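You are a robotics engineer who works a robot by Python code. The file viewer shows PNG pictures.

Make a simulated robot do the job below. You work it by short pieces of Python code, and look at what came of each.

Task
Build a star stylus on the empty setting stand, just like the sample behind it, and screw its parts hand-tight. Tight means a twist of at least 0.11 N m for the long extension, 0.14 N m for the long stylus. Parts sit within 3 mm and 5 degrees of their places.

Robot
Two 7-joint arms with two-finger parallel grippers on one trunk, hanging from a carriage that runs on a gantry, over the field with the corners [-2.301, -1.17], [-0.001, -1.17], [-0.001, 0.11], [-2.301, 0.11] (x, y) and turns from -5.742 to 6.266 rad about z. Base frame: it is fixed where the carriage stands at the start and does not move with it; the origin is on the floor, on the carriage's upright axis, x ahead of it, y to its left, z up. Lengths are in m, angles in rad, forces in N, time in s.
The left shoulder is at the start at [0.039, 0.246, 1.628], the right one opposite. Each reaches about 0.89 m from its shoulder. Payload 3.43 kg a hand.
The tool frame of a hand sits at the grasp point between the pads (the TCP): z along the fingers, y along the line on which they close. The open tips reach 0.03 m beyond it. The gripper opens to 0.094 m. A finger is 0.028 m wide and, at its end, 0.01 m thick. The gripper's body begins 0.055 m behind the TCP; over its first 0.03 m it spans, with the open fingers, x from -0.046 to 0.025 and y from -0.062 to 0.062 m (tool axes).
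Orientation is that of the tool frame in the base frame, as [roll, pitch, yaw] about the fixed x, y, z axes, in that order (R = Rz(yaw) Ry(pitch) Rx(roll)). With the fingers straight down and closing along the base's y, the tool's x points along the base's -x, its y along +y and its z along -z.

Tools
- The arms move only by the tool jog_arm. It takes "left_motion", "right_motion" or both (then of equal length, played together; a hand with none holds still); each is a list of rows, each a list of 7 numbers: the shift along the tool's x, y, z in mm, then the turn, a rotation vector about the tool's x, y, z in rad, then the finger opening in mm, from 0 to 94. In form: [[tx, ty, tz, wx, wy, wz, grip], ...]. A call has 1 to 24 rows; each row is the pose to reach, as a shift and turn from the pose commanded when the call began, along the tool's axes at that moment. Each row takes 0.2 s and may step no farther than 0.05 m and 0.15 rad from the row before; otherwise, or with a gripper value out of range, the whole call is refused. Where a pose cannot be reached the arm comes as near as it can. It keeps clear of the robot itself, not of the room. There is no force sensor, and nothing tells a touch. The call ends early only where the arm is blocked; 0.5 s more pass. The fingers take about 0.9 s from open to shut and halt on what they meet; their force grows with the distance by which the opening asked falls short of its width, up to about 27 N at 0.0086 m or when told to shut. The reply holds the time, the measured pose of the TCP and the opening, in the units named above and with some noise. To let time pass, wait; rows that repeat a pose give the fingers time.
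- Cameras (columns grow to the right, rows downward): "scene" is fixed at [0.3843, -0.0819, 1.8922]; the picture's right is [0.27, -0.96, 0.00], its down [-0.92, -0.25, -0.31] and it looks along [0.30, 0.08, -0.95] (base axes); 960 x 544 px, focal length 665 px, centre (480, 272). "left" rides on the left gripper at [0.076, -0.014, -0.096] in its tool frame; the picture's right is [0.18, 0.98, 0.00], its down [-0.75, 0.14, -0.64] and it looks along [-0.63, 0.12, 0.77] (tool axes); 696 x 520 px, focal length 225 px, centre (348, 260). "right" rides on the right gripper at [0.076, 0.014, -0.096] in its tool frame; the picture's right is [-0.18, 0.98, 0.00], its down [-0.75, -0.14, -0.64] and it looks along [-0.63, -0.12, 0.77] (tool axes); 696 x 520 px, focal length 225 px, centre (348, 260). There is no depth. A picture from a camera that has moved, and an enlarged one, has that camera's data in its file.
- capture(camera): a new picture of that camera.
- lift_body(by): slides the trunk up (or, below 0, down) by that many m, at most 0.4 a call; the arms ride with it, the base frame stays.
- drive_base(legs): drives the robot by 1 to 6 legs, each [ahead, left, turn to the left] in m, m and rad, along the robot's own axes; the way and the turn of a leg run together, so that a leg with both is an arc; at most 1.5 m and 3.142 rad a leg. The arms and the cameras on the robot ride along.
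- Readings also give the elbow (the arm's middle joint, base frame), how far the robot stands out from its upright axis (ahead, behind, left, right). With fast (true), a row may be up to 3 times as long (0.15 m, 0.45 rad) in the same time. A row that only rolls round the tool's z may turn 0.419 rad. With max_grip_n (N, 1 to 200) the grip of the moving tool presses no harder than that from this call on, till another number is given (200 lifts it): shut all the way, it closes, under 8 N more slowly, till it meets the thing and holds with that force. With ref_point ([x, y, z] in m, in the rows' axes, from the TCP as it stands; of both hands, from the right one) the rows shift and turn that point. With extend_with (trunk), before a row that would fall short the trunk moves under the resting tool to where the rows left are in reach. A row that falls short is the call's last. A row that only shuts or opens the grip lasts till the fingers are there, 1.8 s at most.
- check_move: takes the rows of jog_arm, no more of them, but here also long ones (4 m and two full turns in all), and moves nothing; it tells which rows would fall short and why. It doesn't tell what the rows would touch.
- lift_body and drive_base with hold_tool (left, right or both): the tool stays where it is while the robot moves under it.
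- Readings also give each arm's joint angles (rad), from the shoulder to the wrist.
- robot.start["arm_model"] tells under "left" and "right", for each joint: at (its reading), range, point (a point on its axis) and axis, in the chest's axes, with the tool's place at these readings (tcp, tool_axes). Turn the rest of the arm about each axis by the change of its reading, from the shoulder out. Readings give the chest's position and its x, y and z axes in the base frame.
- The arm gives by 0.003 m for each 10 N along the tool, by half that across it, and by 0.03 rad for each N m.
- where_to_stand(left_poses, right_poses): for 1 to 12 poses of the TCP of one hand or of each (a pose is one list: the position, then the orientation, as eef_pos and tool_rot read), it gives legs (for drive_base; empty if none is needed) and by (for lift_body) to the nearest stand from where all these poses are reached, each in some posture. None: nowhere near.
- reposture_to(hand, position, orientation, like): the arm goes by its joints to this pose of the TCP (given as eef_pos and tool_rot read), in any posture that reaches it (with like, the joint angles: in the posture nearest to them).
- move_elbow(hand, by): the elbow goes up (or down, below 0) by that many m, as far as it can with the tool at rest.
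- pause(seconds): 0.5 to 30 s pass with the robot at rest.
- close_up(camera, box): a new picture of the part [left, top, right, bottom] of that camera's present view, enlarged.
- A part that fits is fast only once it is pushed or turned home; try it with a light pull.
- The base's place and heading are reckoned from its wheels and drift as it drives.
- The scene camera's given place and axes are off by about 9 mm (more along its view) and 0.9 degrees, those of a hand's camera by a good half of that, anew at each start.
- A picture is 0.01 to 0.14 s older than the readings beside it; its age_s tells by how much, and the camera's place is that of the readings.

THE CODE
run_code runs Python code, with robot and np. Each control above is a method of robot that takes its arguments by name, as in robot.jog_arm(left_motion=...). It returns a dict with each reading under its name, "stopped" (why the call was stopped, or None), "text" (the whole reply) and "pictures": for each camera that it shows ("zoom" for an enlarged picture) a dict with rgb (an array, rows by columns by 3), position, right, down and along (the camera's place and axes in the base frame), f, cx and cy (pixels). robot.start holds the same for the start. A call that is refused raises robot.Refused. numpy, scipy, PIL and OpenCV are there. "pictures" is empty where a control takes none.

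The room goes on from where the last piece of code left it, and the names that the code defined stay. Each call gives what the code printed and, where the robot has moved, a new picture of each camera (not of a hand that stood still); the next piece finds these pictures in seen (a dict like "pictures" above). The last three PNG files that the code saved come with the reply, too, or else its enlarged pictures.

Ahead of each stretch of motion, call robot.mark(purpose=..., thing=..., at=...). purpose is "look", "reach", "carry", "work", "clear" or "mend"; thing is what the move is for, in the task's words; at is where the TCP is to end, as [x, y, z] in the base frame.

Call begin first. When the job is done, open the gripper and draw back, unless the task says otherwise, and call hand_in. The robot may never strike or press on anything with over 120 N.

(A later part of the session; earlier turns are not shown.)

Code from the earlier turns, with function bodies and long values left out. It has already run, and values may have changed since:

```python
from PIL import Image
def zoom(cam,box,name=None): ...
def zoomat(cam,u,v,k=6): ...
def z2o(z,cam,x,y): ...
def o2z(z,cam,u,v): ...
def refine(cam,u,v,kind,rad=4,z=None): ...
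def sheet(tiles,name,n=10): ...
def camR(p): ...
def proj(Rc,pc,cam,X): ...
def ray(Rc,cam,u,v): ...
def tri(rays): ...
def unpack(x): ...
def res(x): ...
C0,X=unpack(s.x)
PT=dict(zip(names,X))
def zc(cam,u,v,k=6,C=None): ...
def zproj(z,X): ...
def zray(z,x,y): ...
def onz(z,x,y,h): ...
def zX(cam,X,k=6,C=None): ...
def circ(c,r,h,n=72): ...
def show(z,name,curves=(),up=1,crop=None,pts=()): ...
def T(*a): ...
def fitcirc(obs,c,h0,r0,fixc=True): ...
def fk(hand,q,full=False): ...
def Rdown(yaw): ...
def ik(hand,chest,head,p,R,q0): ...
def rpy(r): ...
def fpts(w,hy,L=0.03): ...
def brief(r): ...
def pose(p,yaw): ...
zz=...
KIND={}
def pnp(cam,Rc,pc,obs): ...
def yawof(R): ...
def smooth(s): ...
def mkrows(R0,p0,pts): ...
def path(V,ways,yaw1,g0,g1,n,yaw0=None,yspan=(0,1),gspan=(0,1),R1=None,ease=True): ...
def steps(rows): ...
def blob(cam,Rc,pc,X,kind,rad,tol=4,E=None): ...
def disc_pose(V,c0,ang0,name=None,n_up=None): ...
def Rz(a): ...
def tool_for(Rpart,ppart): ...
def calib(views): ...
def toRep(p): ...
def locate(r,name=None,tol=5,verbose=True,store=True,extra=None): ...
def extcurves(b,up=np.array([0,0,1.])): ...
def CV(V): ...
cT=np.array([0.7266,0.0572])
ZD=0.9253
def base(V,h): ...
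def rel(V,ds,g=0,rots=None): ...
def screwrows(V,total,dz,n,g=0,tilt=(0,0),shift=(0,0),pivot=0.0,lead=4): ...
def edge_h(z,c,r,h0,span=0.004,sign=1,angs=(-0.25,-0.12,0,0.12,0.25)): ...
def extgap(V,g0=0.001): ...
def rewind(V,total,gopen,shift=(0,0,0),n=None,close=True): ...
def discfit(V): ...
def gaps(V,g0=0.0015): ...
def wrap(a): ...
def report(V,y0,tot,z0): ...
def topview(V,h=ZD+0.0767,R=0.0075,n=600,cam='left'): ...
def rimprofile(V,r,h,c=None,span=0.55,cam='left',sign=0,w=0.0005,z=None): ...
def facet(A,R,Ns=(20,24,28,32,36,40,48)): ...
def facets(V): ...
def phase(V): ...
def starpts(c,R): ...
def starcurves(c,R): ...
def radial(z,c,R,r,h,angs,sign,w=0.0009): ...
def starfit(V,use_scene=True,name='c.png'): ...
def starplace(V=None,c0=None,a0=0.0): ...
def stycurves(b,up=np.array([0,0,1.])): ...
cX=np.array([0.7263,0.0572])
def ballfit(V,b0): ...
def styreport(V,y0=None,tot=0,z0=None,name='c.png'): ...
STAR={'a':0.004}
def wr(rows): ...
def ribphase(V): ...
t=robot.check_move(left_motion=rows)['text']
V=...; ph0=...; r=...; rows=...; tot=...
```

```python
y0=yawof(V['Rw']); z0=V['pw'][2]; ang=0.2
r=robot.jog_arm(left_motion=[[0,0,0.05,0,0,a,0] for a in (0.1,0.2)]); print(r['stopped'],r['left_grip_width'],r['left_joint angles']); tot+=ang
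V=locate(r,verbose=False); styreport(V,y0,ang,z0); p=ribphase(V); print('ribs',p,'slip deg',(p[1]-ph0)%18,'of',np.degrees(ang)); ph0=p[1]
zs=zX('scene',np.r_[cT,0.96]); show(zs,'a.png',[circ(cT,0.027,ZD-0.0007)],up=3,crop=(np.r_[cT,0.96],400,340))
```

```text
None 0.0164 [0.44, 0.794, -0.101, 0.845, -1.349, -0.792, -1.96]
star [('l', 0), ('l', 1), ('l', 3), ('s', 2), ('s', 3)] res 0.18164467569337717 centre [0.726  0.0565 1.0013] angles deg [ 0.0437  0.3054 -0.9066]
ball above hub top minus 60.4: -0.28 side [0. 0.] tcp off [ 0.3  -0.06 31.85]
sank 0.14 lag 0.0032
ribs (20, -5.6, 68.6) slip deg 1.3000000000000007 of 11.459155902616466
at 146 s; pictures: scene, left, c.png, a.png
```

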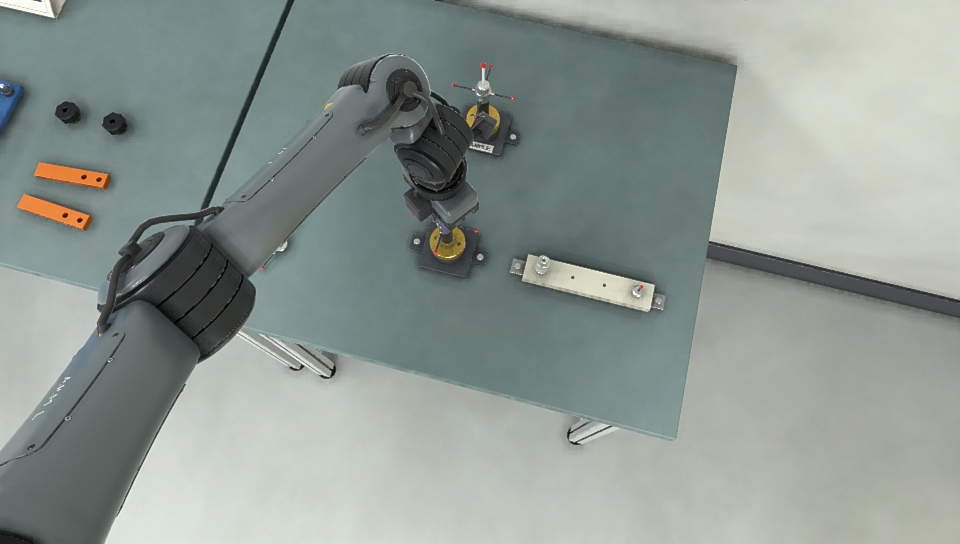

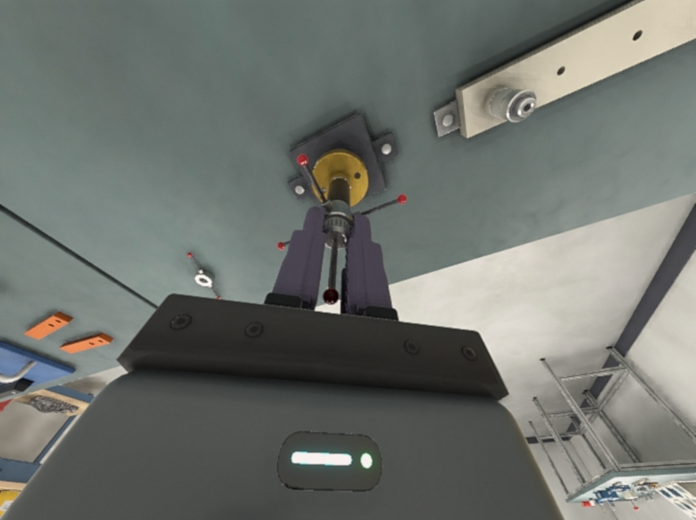

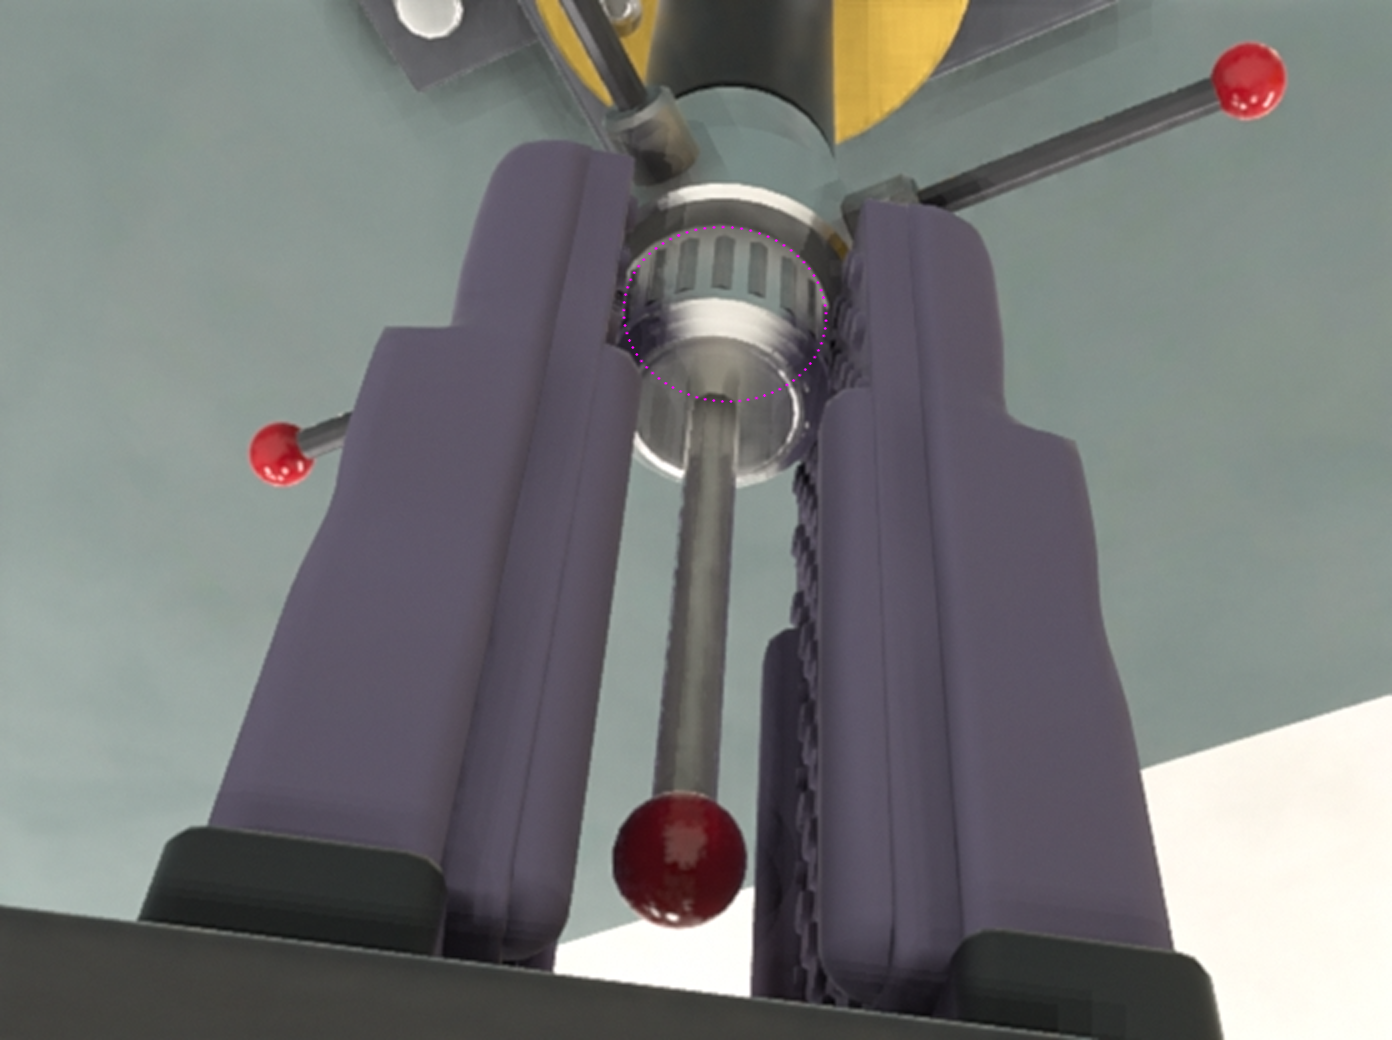

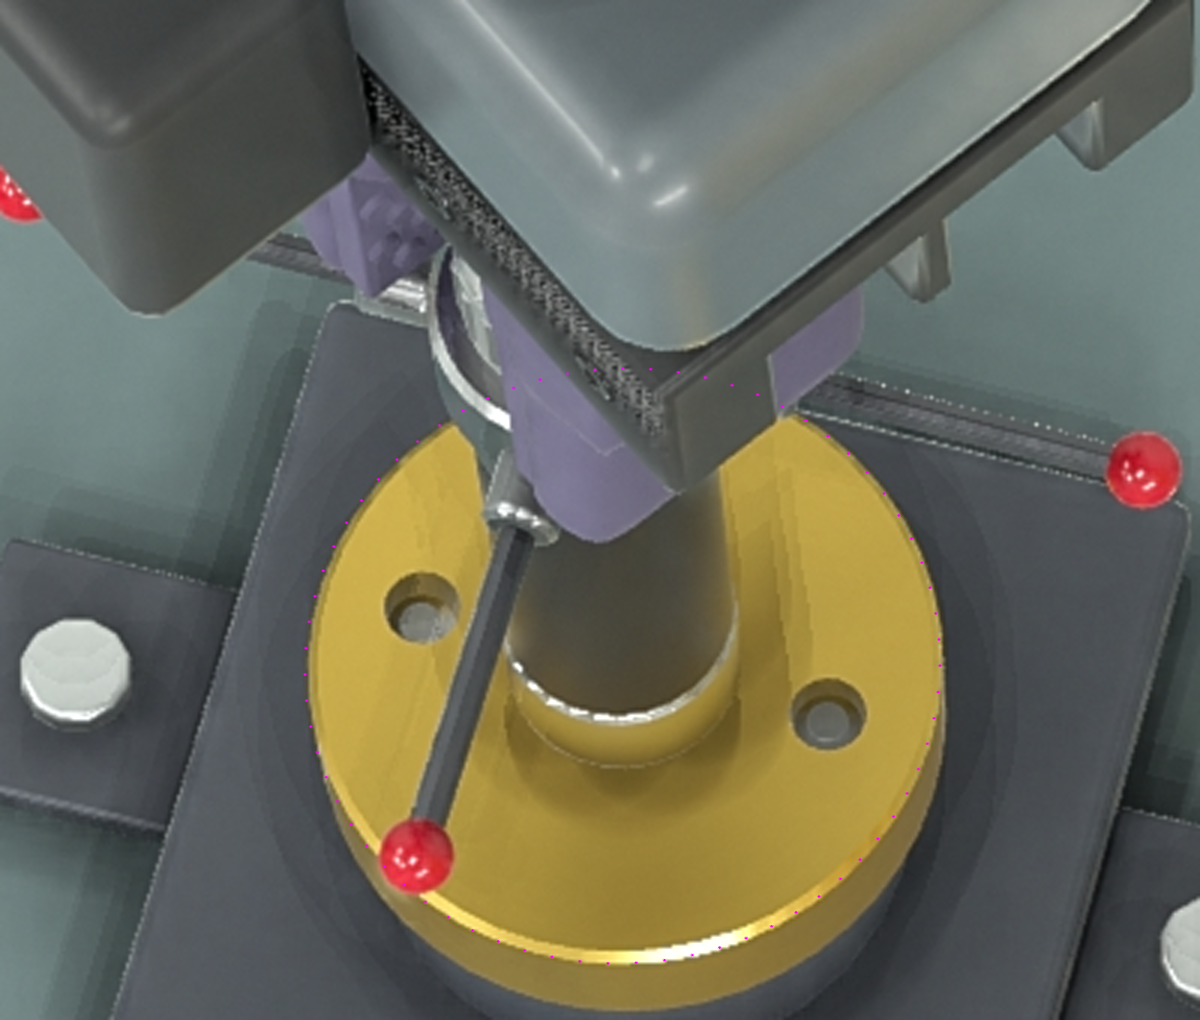

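```python
for k in range(4):
    y0=yawof(V['Rw']); z0=V['pw'][2]; ang=0.2
    r=robot.jog_arm(left_motion=[[0,0,0.0,0,0,a,0] for a in (0.1,0.2)]); print(r['stopped'],r['left_grip_width'],r['left_joint angles']); tot+=ang
    V=locate(r,verbose=False); styreport(V,y0,ang,z0); p=ribphase(V); d=(p[1]-ph0+3)%18-3; print('ribs',p,'slip deg',d); ph0=p[1]
    if d>7 or abs(np.degrees(STAR['a']))>2.2 or r['stopped']: break
zs=zX('scene',np.r_[cT,0.96]); show(zs,'a.png',[circ(cT,0.027,ZD-0.0007)],up=3,crop=(np.r_[cT,0.96],400,340))
```

```text
None 0.0164 [0.452, 0.813, -0.155, 0.846, -1.342, -0.749, -2.135]
star [('l', 0), ('l', 3), ('s', 2), ('s', 3)] res 0.14816994126465488 centre [0.7259 0.0565 1.0015] angles deg [ 0.2538  1.323  -0.8389]
ball above hub top minus 60.4: -0.55 side [0.07 0.08] tcp off [ 0.55 -0.25 31.73]
sank 0.12 lag 0.0024
ribs (20, 2.1, 65.8) slip deg 7.699999999999999
at 146 s; pictures: scene, left, c.png, a.png
```

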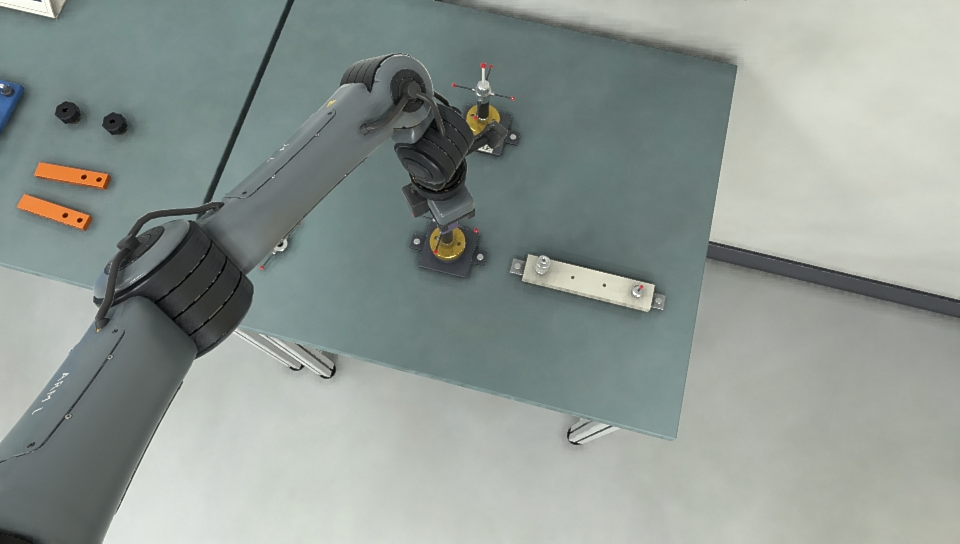

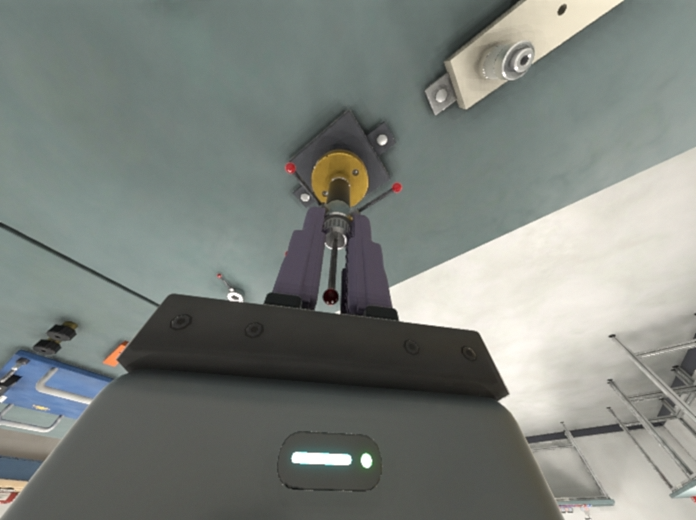

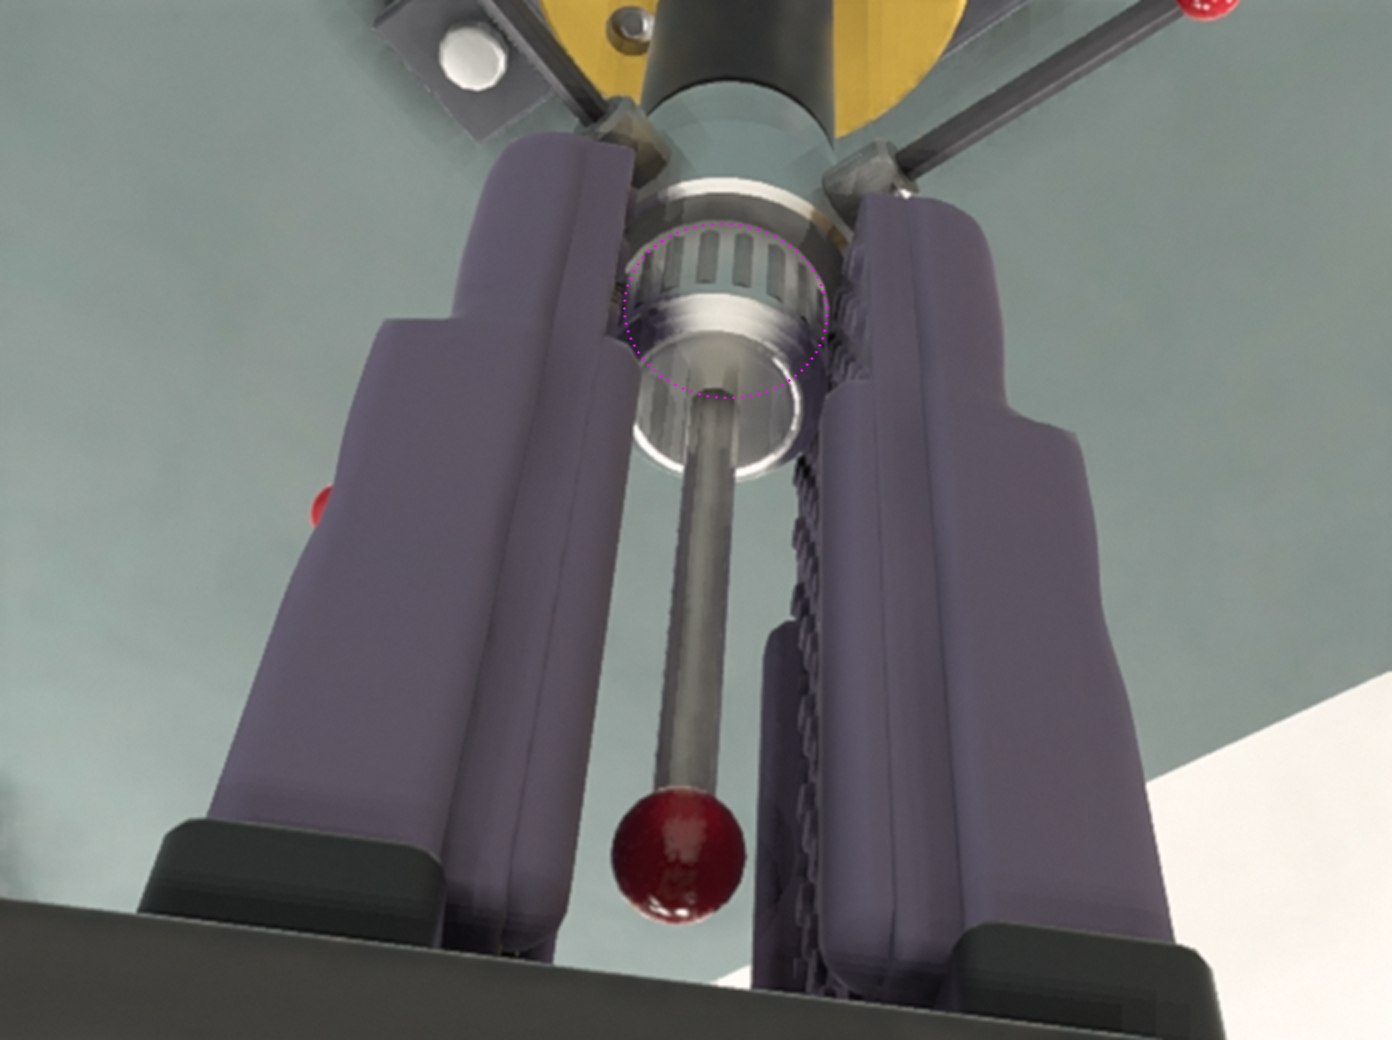

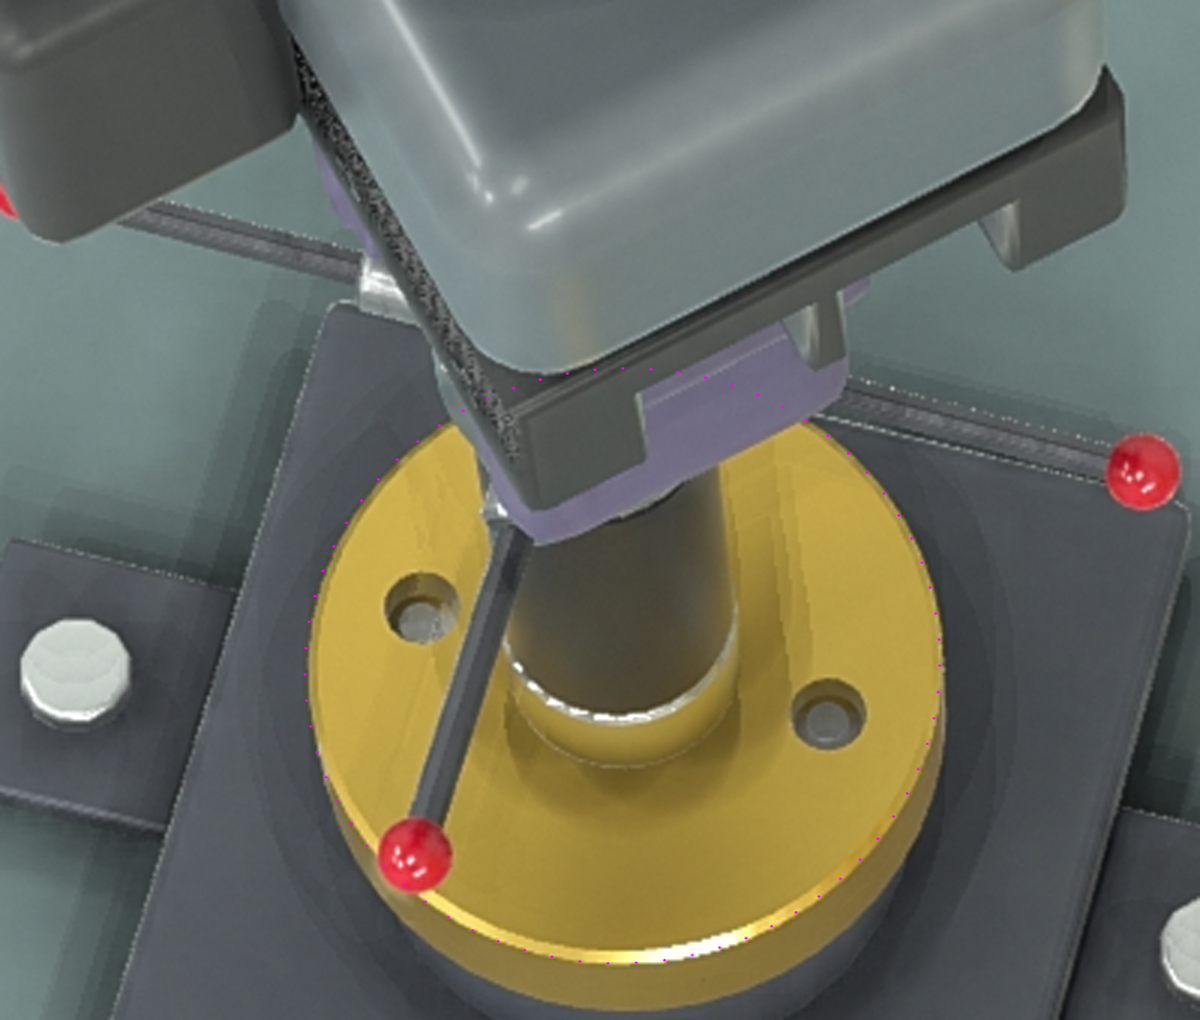

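```python
for k in range(2):
    y0=yawof(V['Rw']); z0=V['pw'][2]; ang=0.22
    r=robot.jog_arm(left_motion=[[0,0,0.0,0,0,a,0] for a in (0.11,0.22)],max_grip_n=200); print(r['stopped'],r['left_grip_width'],r['left_joint angles']); tot+=ang
    V=locate(r,verbose=False); styreport(V,y0,ang,z0); p=ribphase(V); d=(p[1]-ph0+2)%18-2; print('ribs',p,'slip deg',d,'of',np.degrees(ang)); ph0=p[1]
    if d>10.3 or abs(np.degrees(STAR['a']))>2.2 or r['stopped']: break
zs=zX('scene',np.r_[cT,0.96]); show(zs,'a.png',[circ(cT,0.027,ZD-0.0007)],up=3,crop=(np.r_[cT,0.96],400,340))
```

```text
None 0.0164 [0.464, 0.833, -0.215, 0.848, -1.337, -0.702, -2.33]
star [('l', 0), ('l', 3), ('s', 1), ('s', 2), ('s', 3)] res 0.12815990583078474 centre [0.726  0.0565 1.0016] angles deg [ 0.4681  0.9741 -1.1139]
ball above hub top minus 60.4: -0.64 side [0.04 0.03] tcp off [ 0.37 -0.28 31.59]
sank 0.14 lag -0.0029
ribs (20, -3.7, 73.1) slip deg 12.2 of 12.60507149287811
at 147 s; pictures: scene, left, c.png, a.png
```

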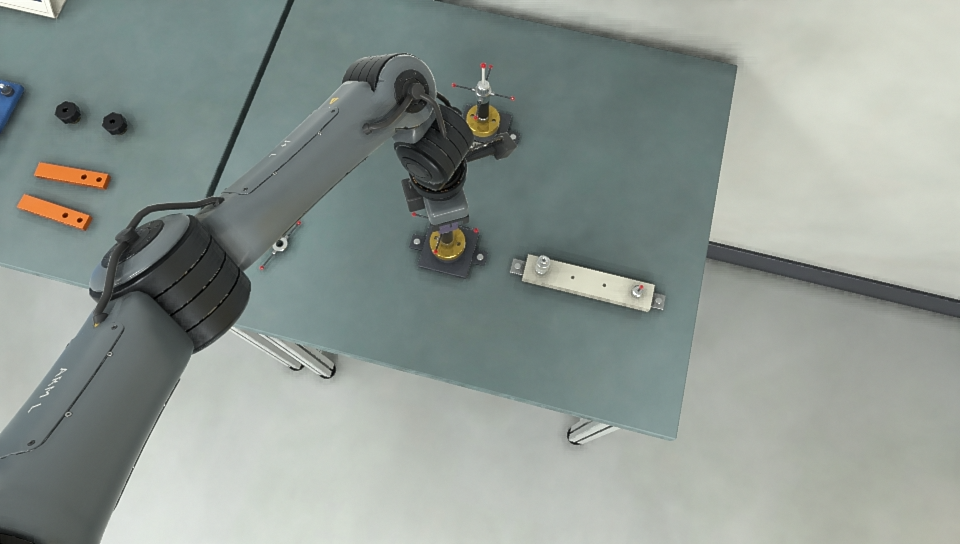

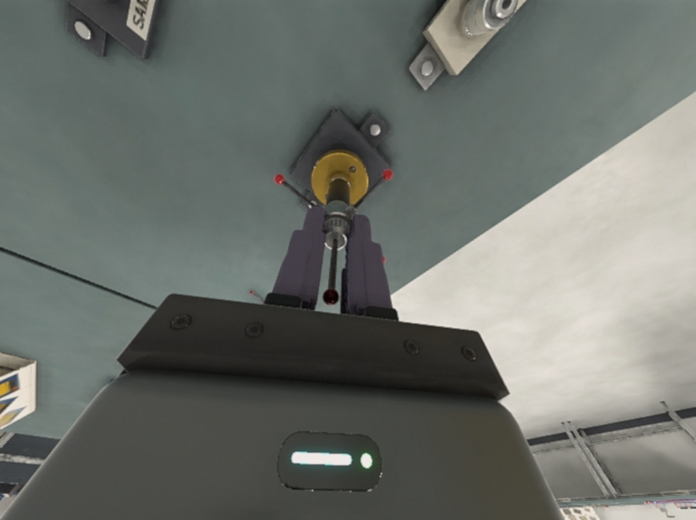

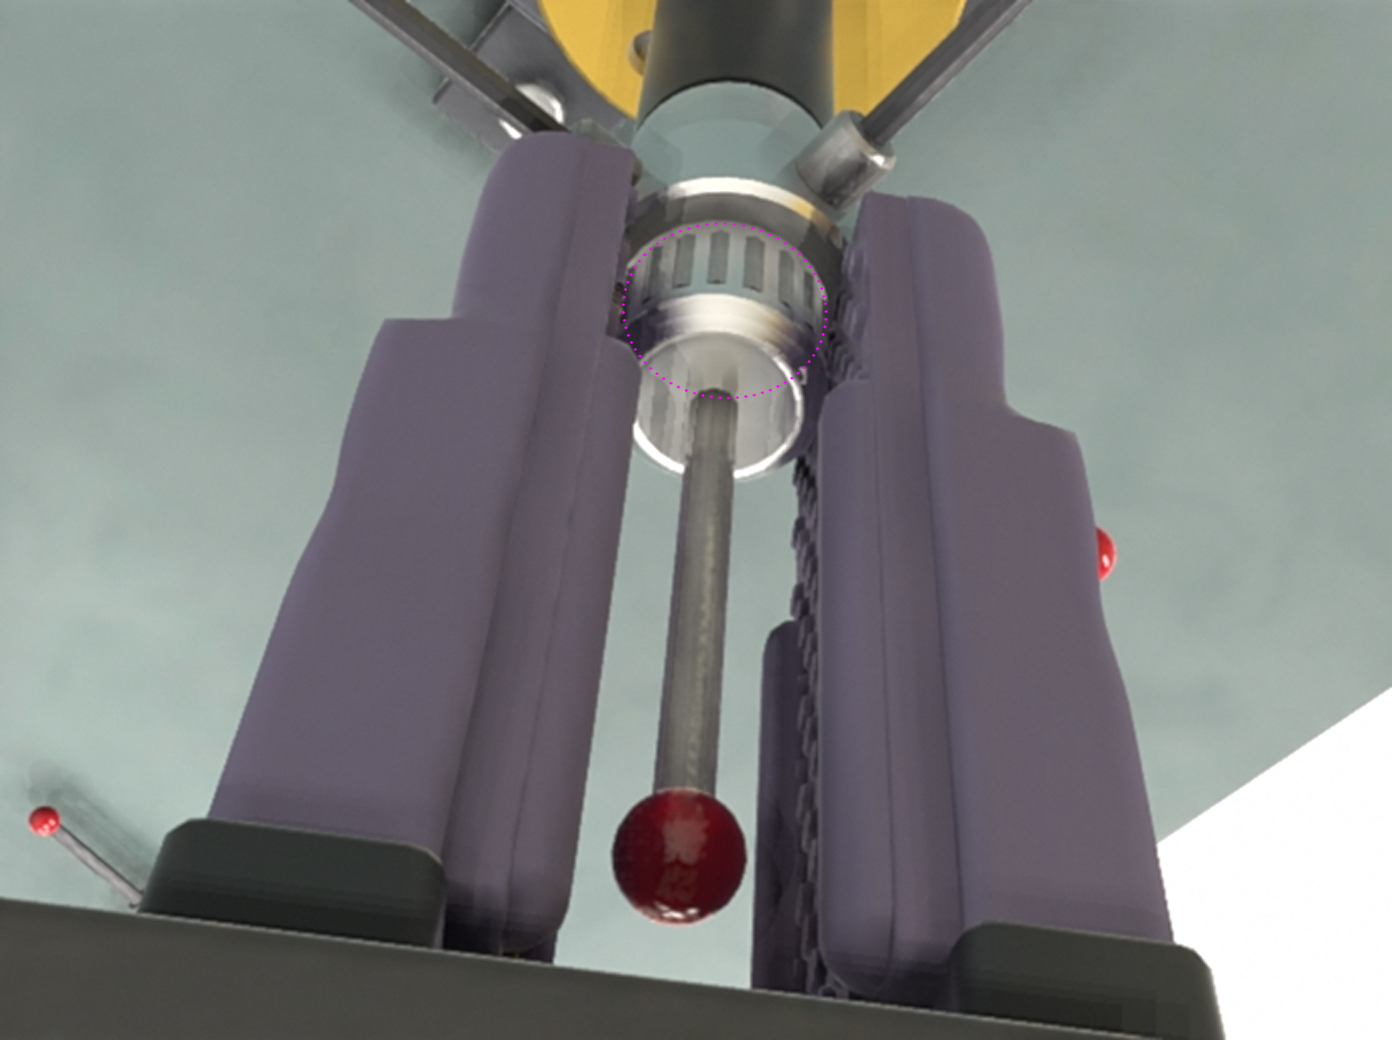

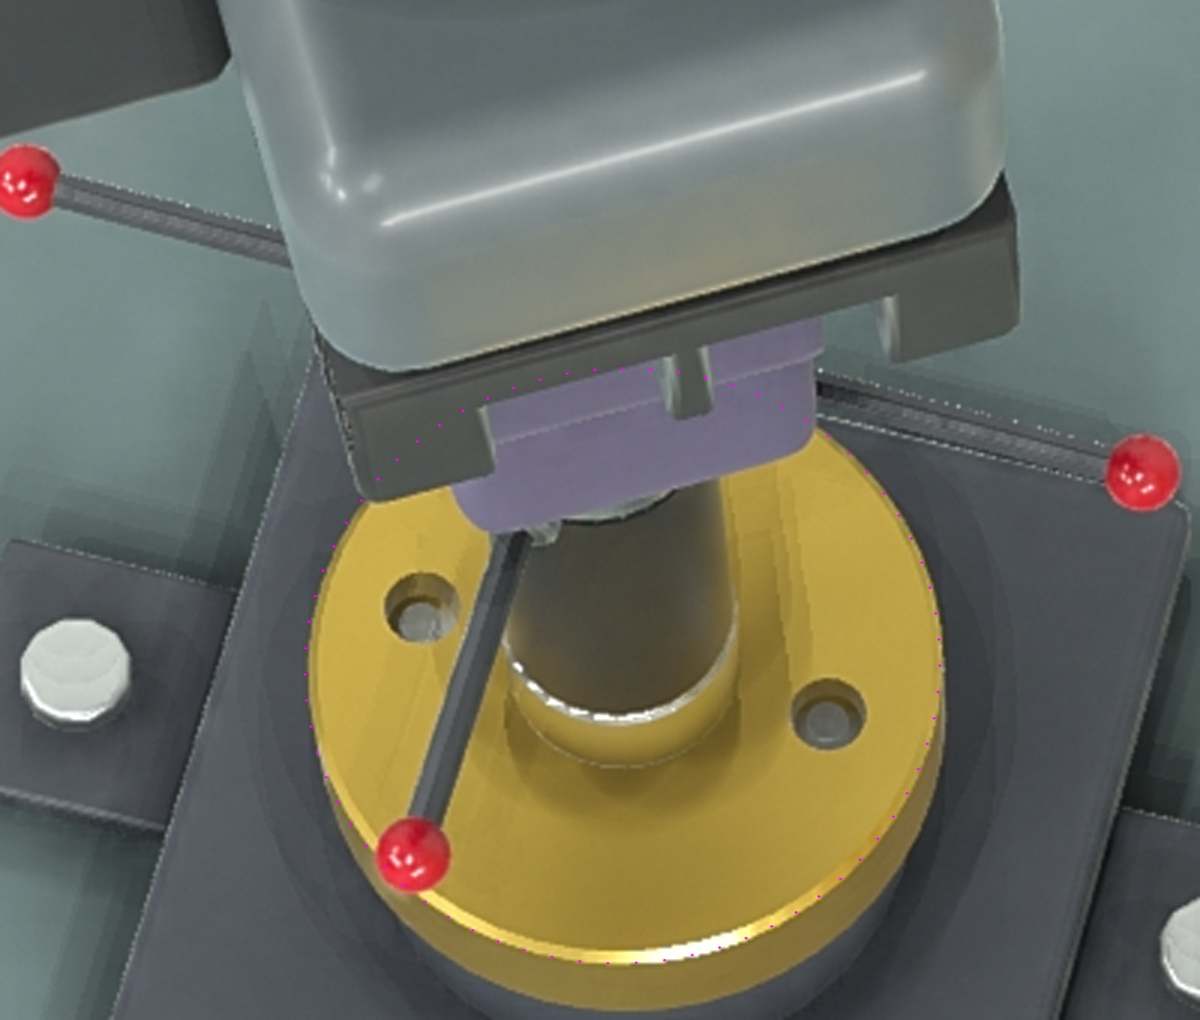

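```python
p0=V['pw']; y0=yawof(V['Rw']); end=p0+[-0.09,0.10,0.15]
robot.mark(purpose='clear',thing='finished star stylus',at=toRep(end))
pts=path(V,[p0+[0,0,0.09],p0+[0,0,0.14],p0+[0,0,0.15],end],y0,50,50,12)
rows=mkrows(V['Rw'],V['pw'],pts); print(steps(rows),np.array([p[0]-np.r_[cX,0.03] for p in pts])); t=robot.check_move(left_motion=rows)['text']; print(t)
r=robot.jog_arm(left_motion=[[0,0,0,0,0,0,50]]); brief(r)
V1=locate(r); print('spring back',wrap(yawof(V1['Rw'])-y0)); styreport(V1,name='b.png')
if 'every row' in t:
    r=robot.jog_arm(left_motion=rows); brief(r); V=locate(r)
```

```text
(np.float64(27.9), 0.0) [[ 0.0001 -0.0009  1.0245]
 [ 0.0001 -0.0009  1.0458]
 [-0.     -0.0008  1.0696]
 [-0.0005 -0.0002  1.093 ]
 [-0.002   0.0014  1.1138]
 [-0.0055  0.0053  1.1307]
 [-0.0122  0.0127  1.143 ]
 [-0.0229  0.0246  1.1511]
 [-0.0379  0.0413  1.1557]
 [-0.0561  0.0615  1.1579]
 [-0.0747  0.0822  1.1587]
 [-0.0899  0.0991  1.1588]]
every row is in reach
stopped None t 148.0 pos [0.7234, 0.0607, 1.0375] rot [-3.141, 0.001, -1.046] grip 0.0498 
 q [0.468, 0.833, -0.218, 0.846, -1.339, -0.703, -2.334] chest [-0.0007, 0.0002, 1.5517] base [-0.0015, -0.0032, -0.836]
resid {'rkBoltL': [0.01, -0.05], 'smBoltL': [0.02, -0.02], 'stBoltR': [-0.04, 0.09]}
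tcp in W [0.7261 0.0573 1.0385] yaw 2.0932 tilt [ 0.0028 -0.0009] vs reading [-0.0004  0.0004 -0.0003  0.0009 -0.0006  0.0001] sd [0.0012 0.0012 0.0003 0.0002 0.0002 0.0002]
spring back -0.005167694784897314
star [('l', 0), ('l', 1), ('l', 3), ('s', 1), ('s', 2), ('s', 3)] res 0.12692921666501888 centre [0.7261 0.0566 1.0013] angles deg [-0.0064  0.5059 -1.1132]
ball above hub top minus 60.4: -0.34 side [0.03 0.02] tcp off [-0.02  0.73 31.33]
stopped None t 150.9 pos [0.6337, 0.1584, 1.1881] rot [-3.14, -0.001, -1.046] grip 0.0498 
 q [0.572, 1.682, -0.986, 1.805, -1.152, -0.002, -1.63] chest [-0.0006, 0.0, 1.5517] base [-0.0015, -0.0032, -0.836]
resid {'stBoltL': [-0.01, 0.01], 'twoA': [0.01, -0.01]}
tcp in W [0.6352 0.1565 1.1885] yaw 2.0936 tilt [ 0.0021 -0.003 ] vs reading [ 0.0002  0.0001  0.     -0.0002  0.001  -0.0006] sd [0.0012 0.0012 0.0008 0.0004 0.0004 0.0005]
at 151 s; pictures: scene, left, b.png
```

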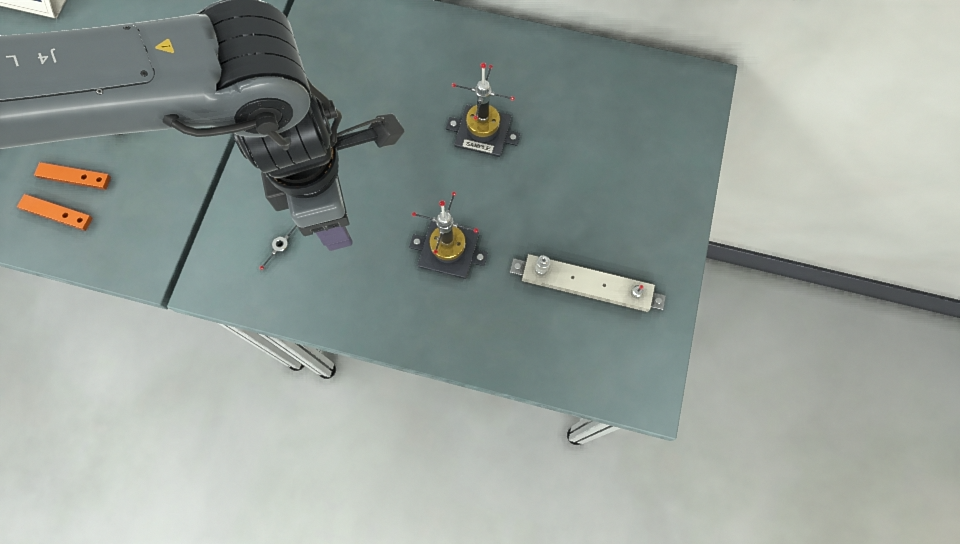

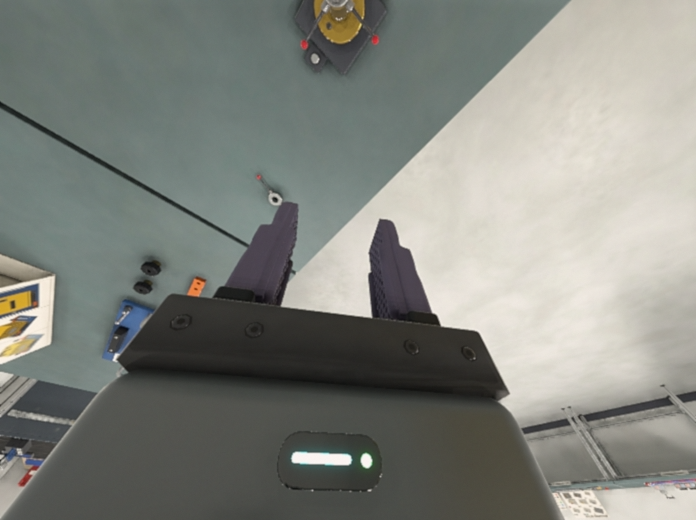

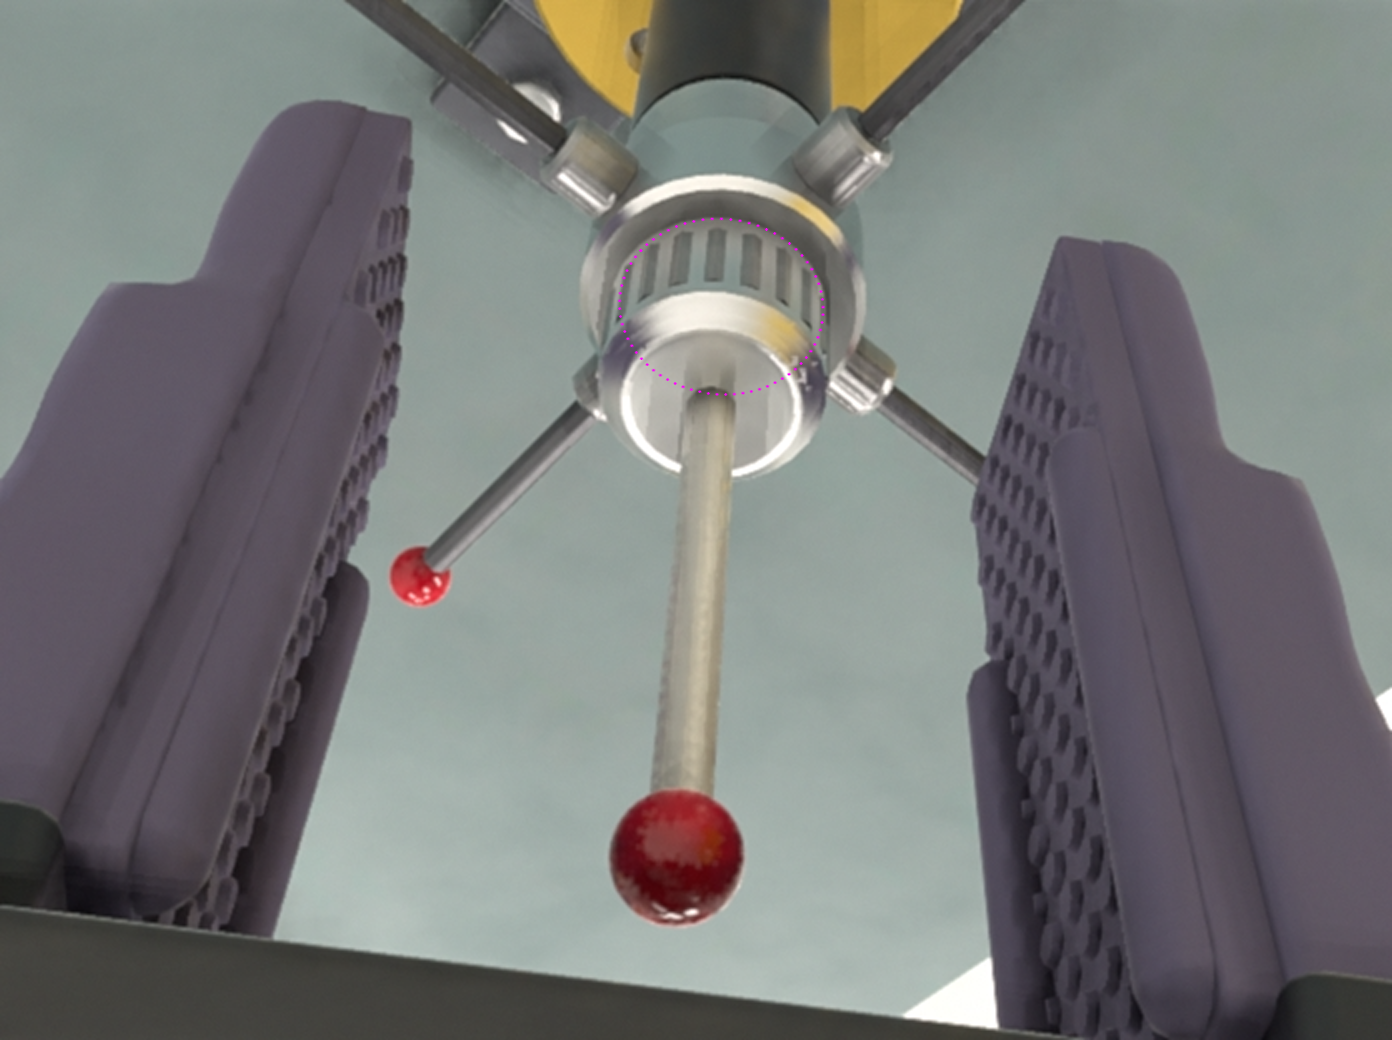

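```python
c,R=starplace(None,np.r_[cX,1.0012],STAR['a'])
cm,Rm=starplace(None,np.array([0.9462,0.0567,1.0018]),0.0)
sb=(PT['smBoltL']+PT['smBoltR'])[:2]/2; tb=(PT['stBoltL']+PT['stBoltR'])[:2]/2
print('star vs stand',c[:2]-tb,'sample star vs its stand',cm[:2]-sb,'dz',c[2]-cm[2])
b=blob('scene',*C0['scene'],np.r_[c[:2],1.0675],'red',0.004); print('top ball',onz(zz,*b[0],1.0675)[:2]-tb)
for n in ('shortBall','twoB','smTop','smL','smR','smF'):
    b=blob('scene',*C0['scene'],PT[n],*KIND[n]); print(n,None if b is None else np.round(b[0]-proj(*C0['scene'],'scene',PT[n])[0],2))
A=show(zX('scene',np.r_[cT,0.985]),None,up=1.7,crop=(np.r_[cT,0.985],520,544))[0]; B=show(zX('scene',[0.9462,0.0567,0.985]),None,up=1.7,crop=(np.array([0.9462,0.0567,0.985]),520,544))[0]
h=min(A.shape[0],B.shape[0]); Image.fromarray(np.hstack([A[:h],B[:h]])).save('a.png')
```

```text
star [('s', 0), ('s', 1), ('s', 2), ('s', 3)] res 0.06479634663554634 centre [0.7266 0.0568 1.0006] angles deg [ 0.0665 -0.0683 -1.1516]
star [('s', 0), ('s', 1), ('s', 2), ('s', 3)] res 0.04352120579869734 centre [0.9466 0.0568 1.0016] angles deg [ 0.0116 -0.0396 -0.1564]
star vs stand [-0.     -0.0004] sample star vs its stand [-0.0001  0.    ] dz -0.0010220328996408679
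top ball [-0.0004 -0.0003]
shortBall [-0.02  0.06]
twoB [ 0.03 -0.  ]
smTop [-0. -0.]
smL [ 0.02 -0.02]
smR [-0.03  0.  ]
smF [-0.02  0.02]
at 151 s; pictures: a.png
```

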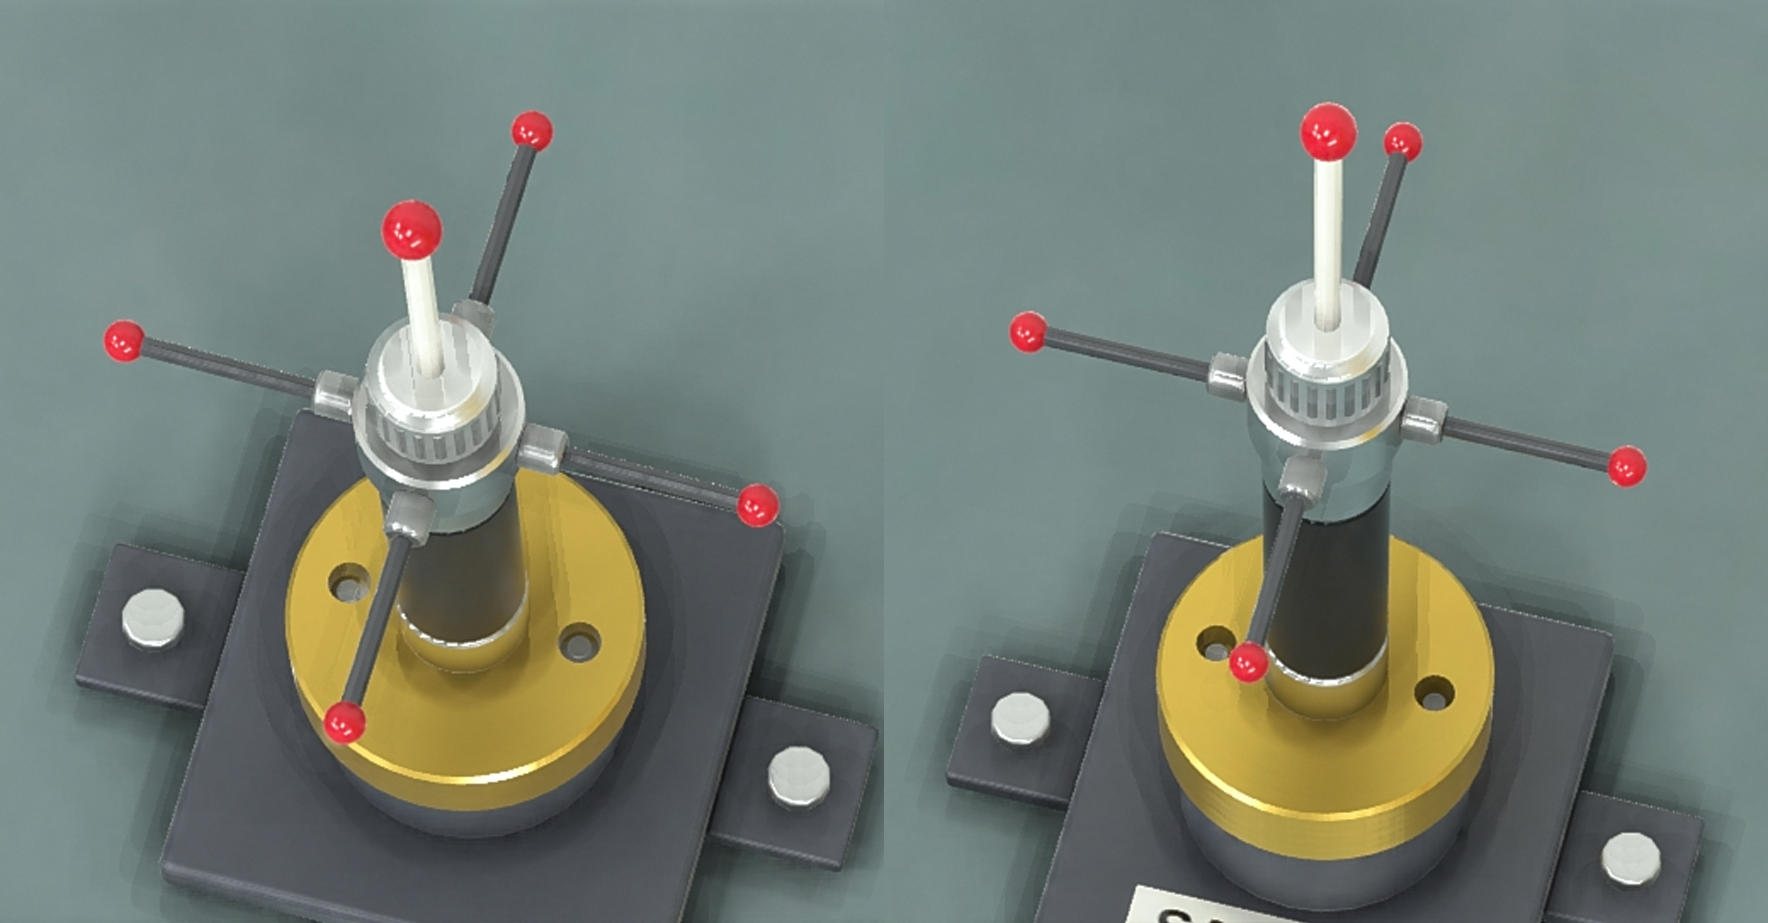

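Request:
hand_in()

```text
Handed in.
```

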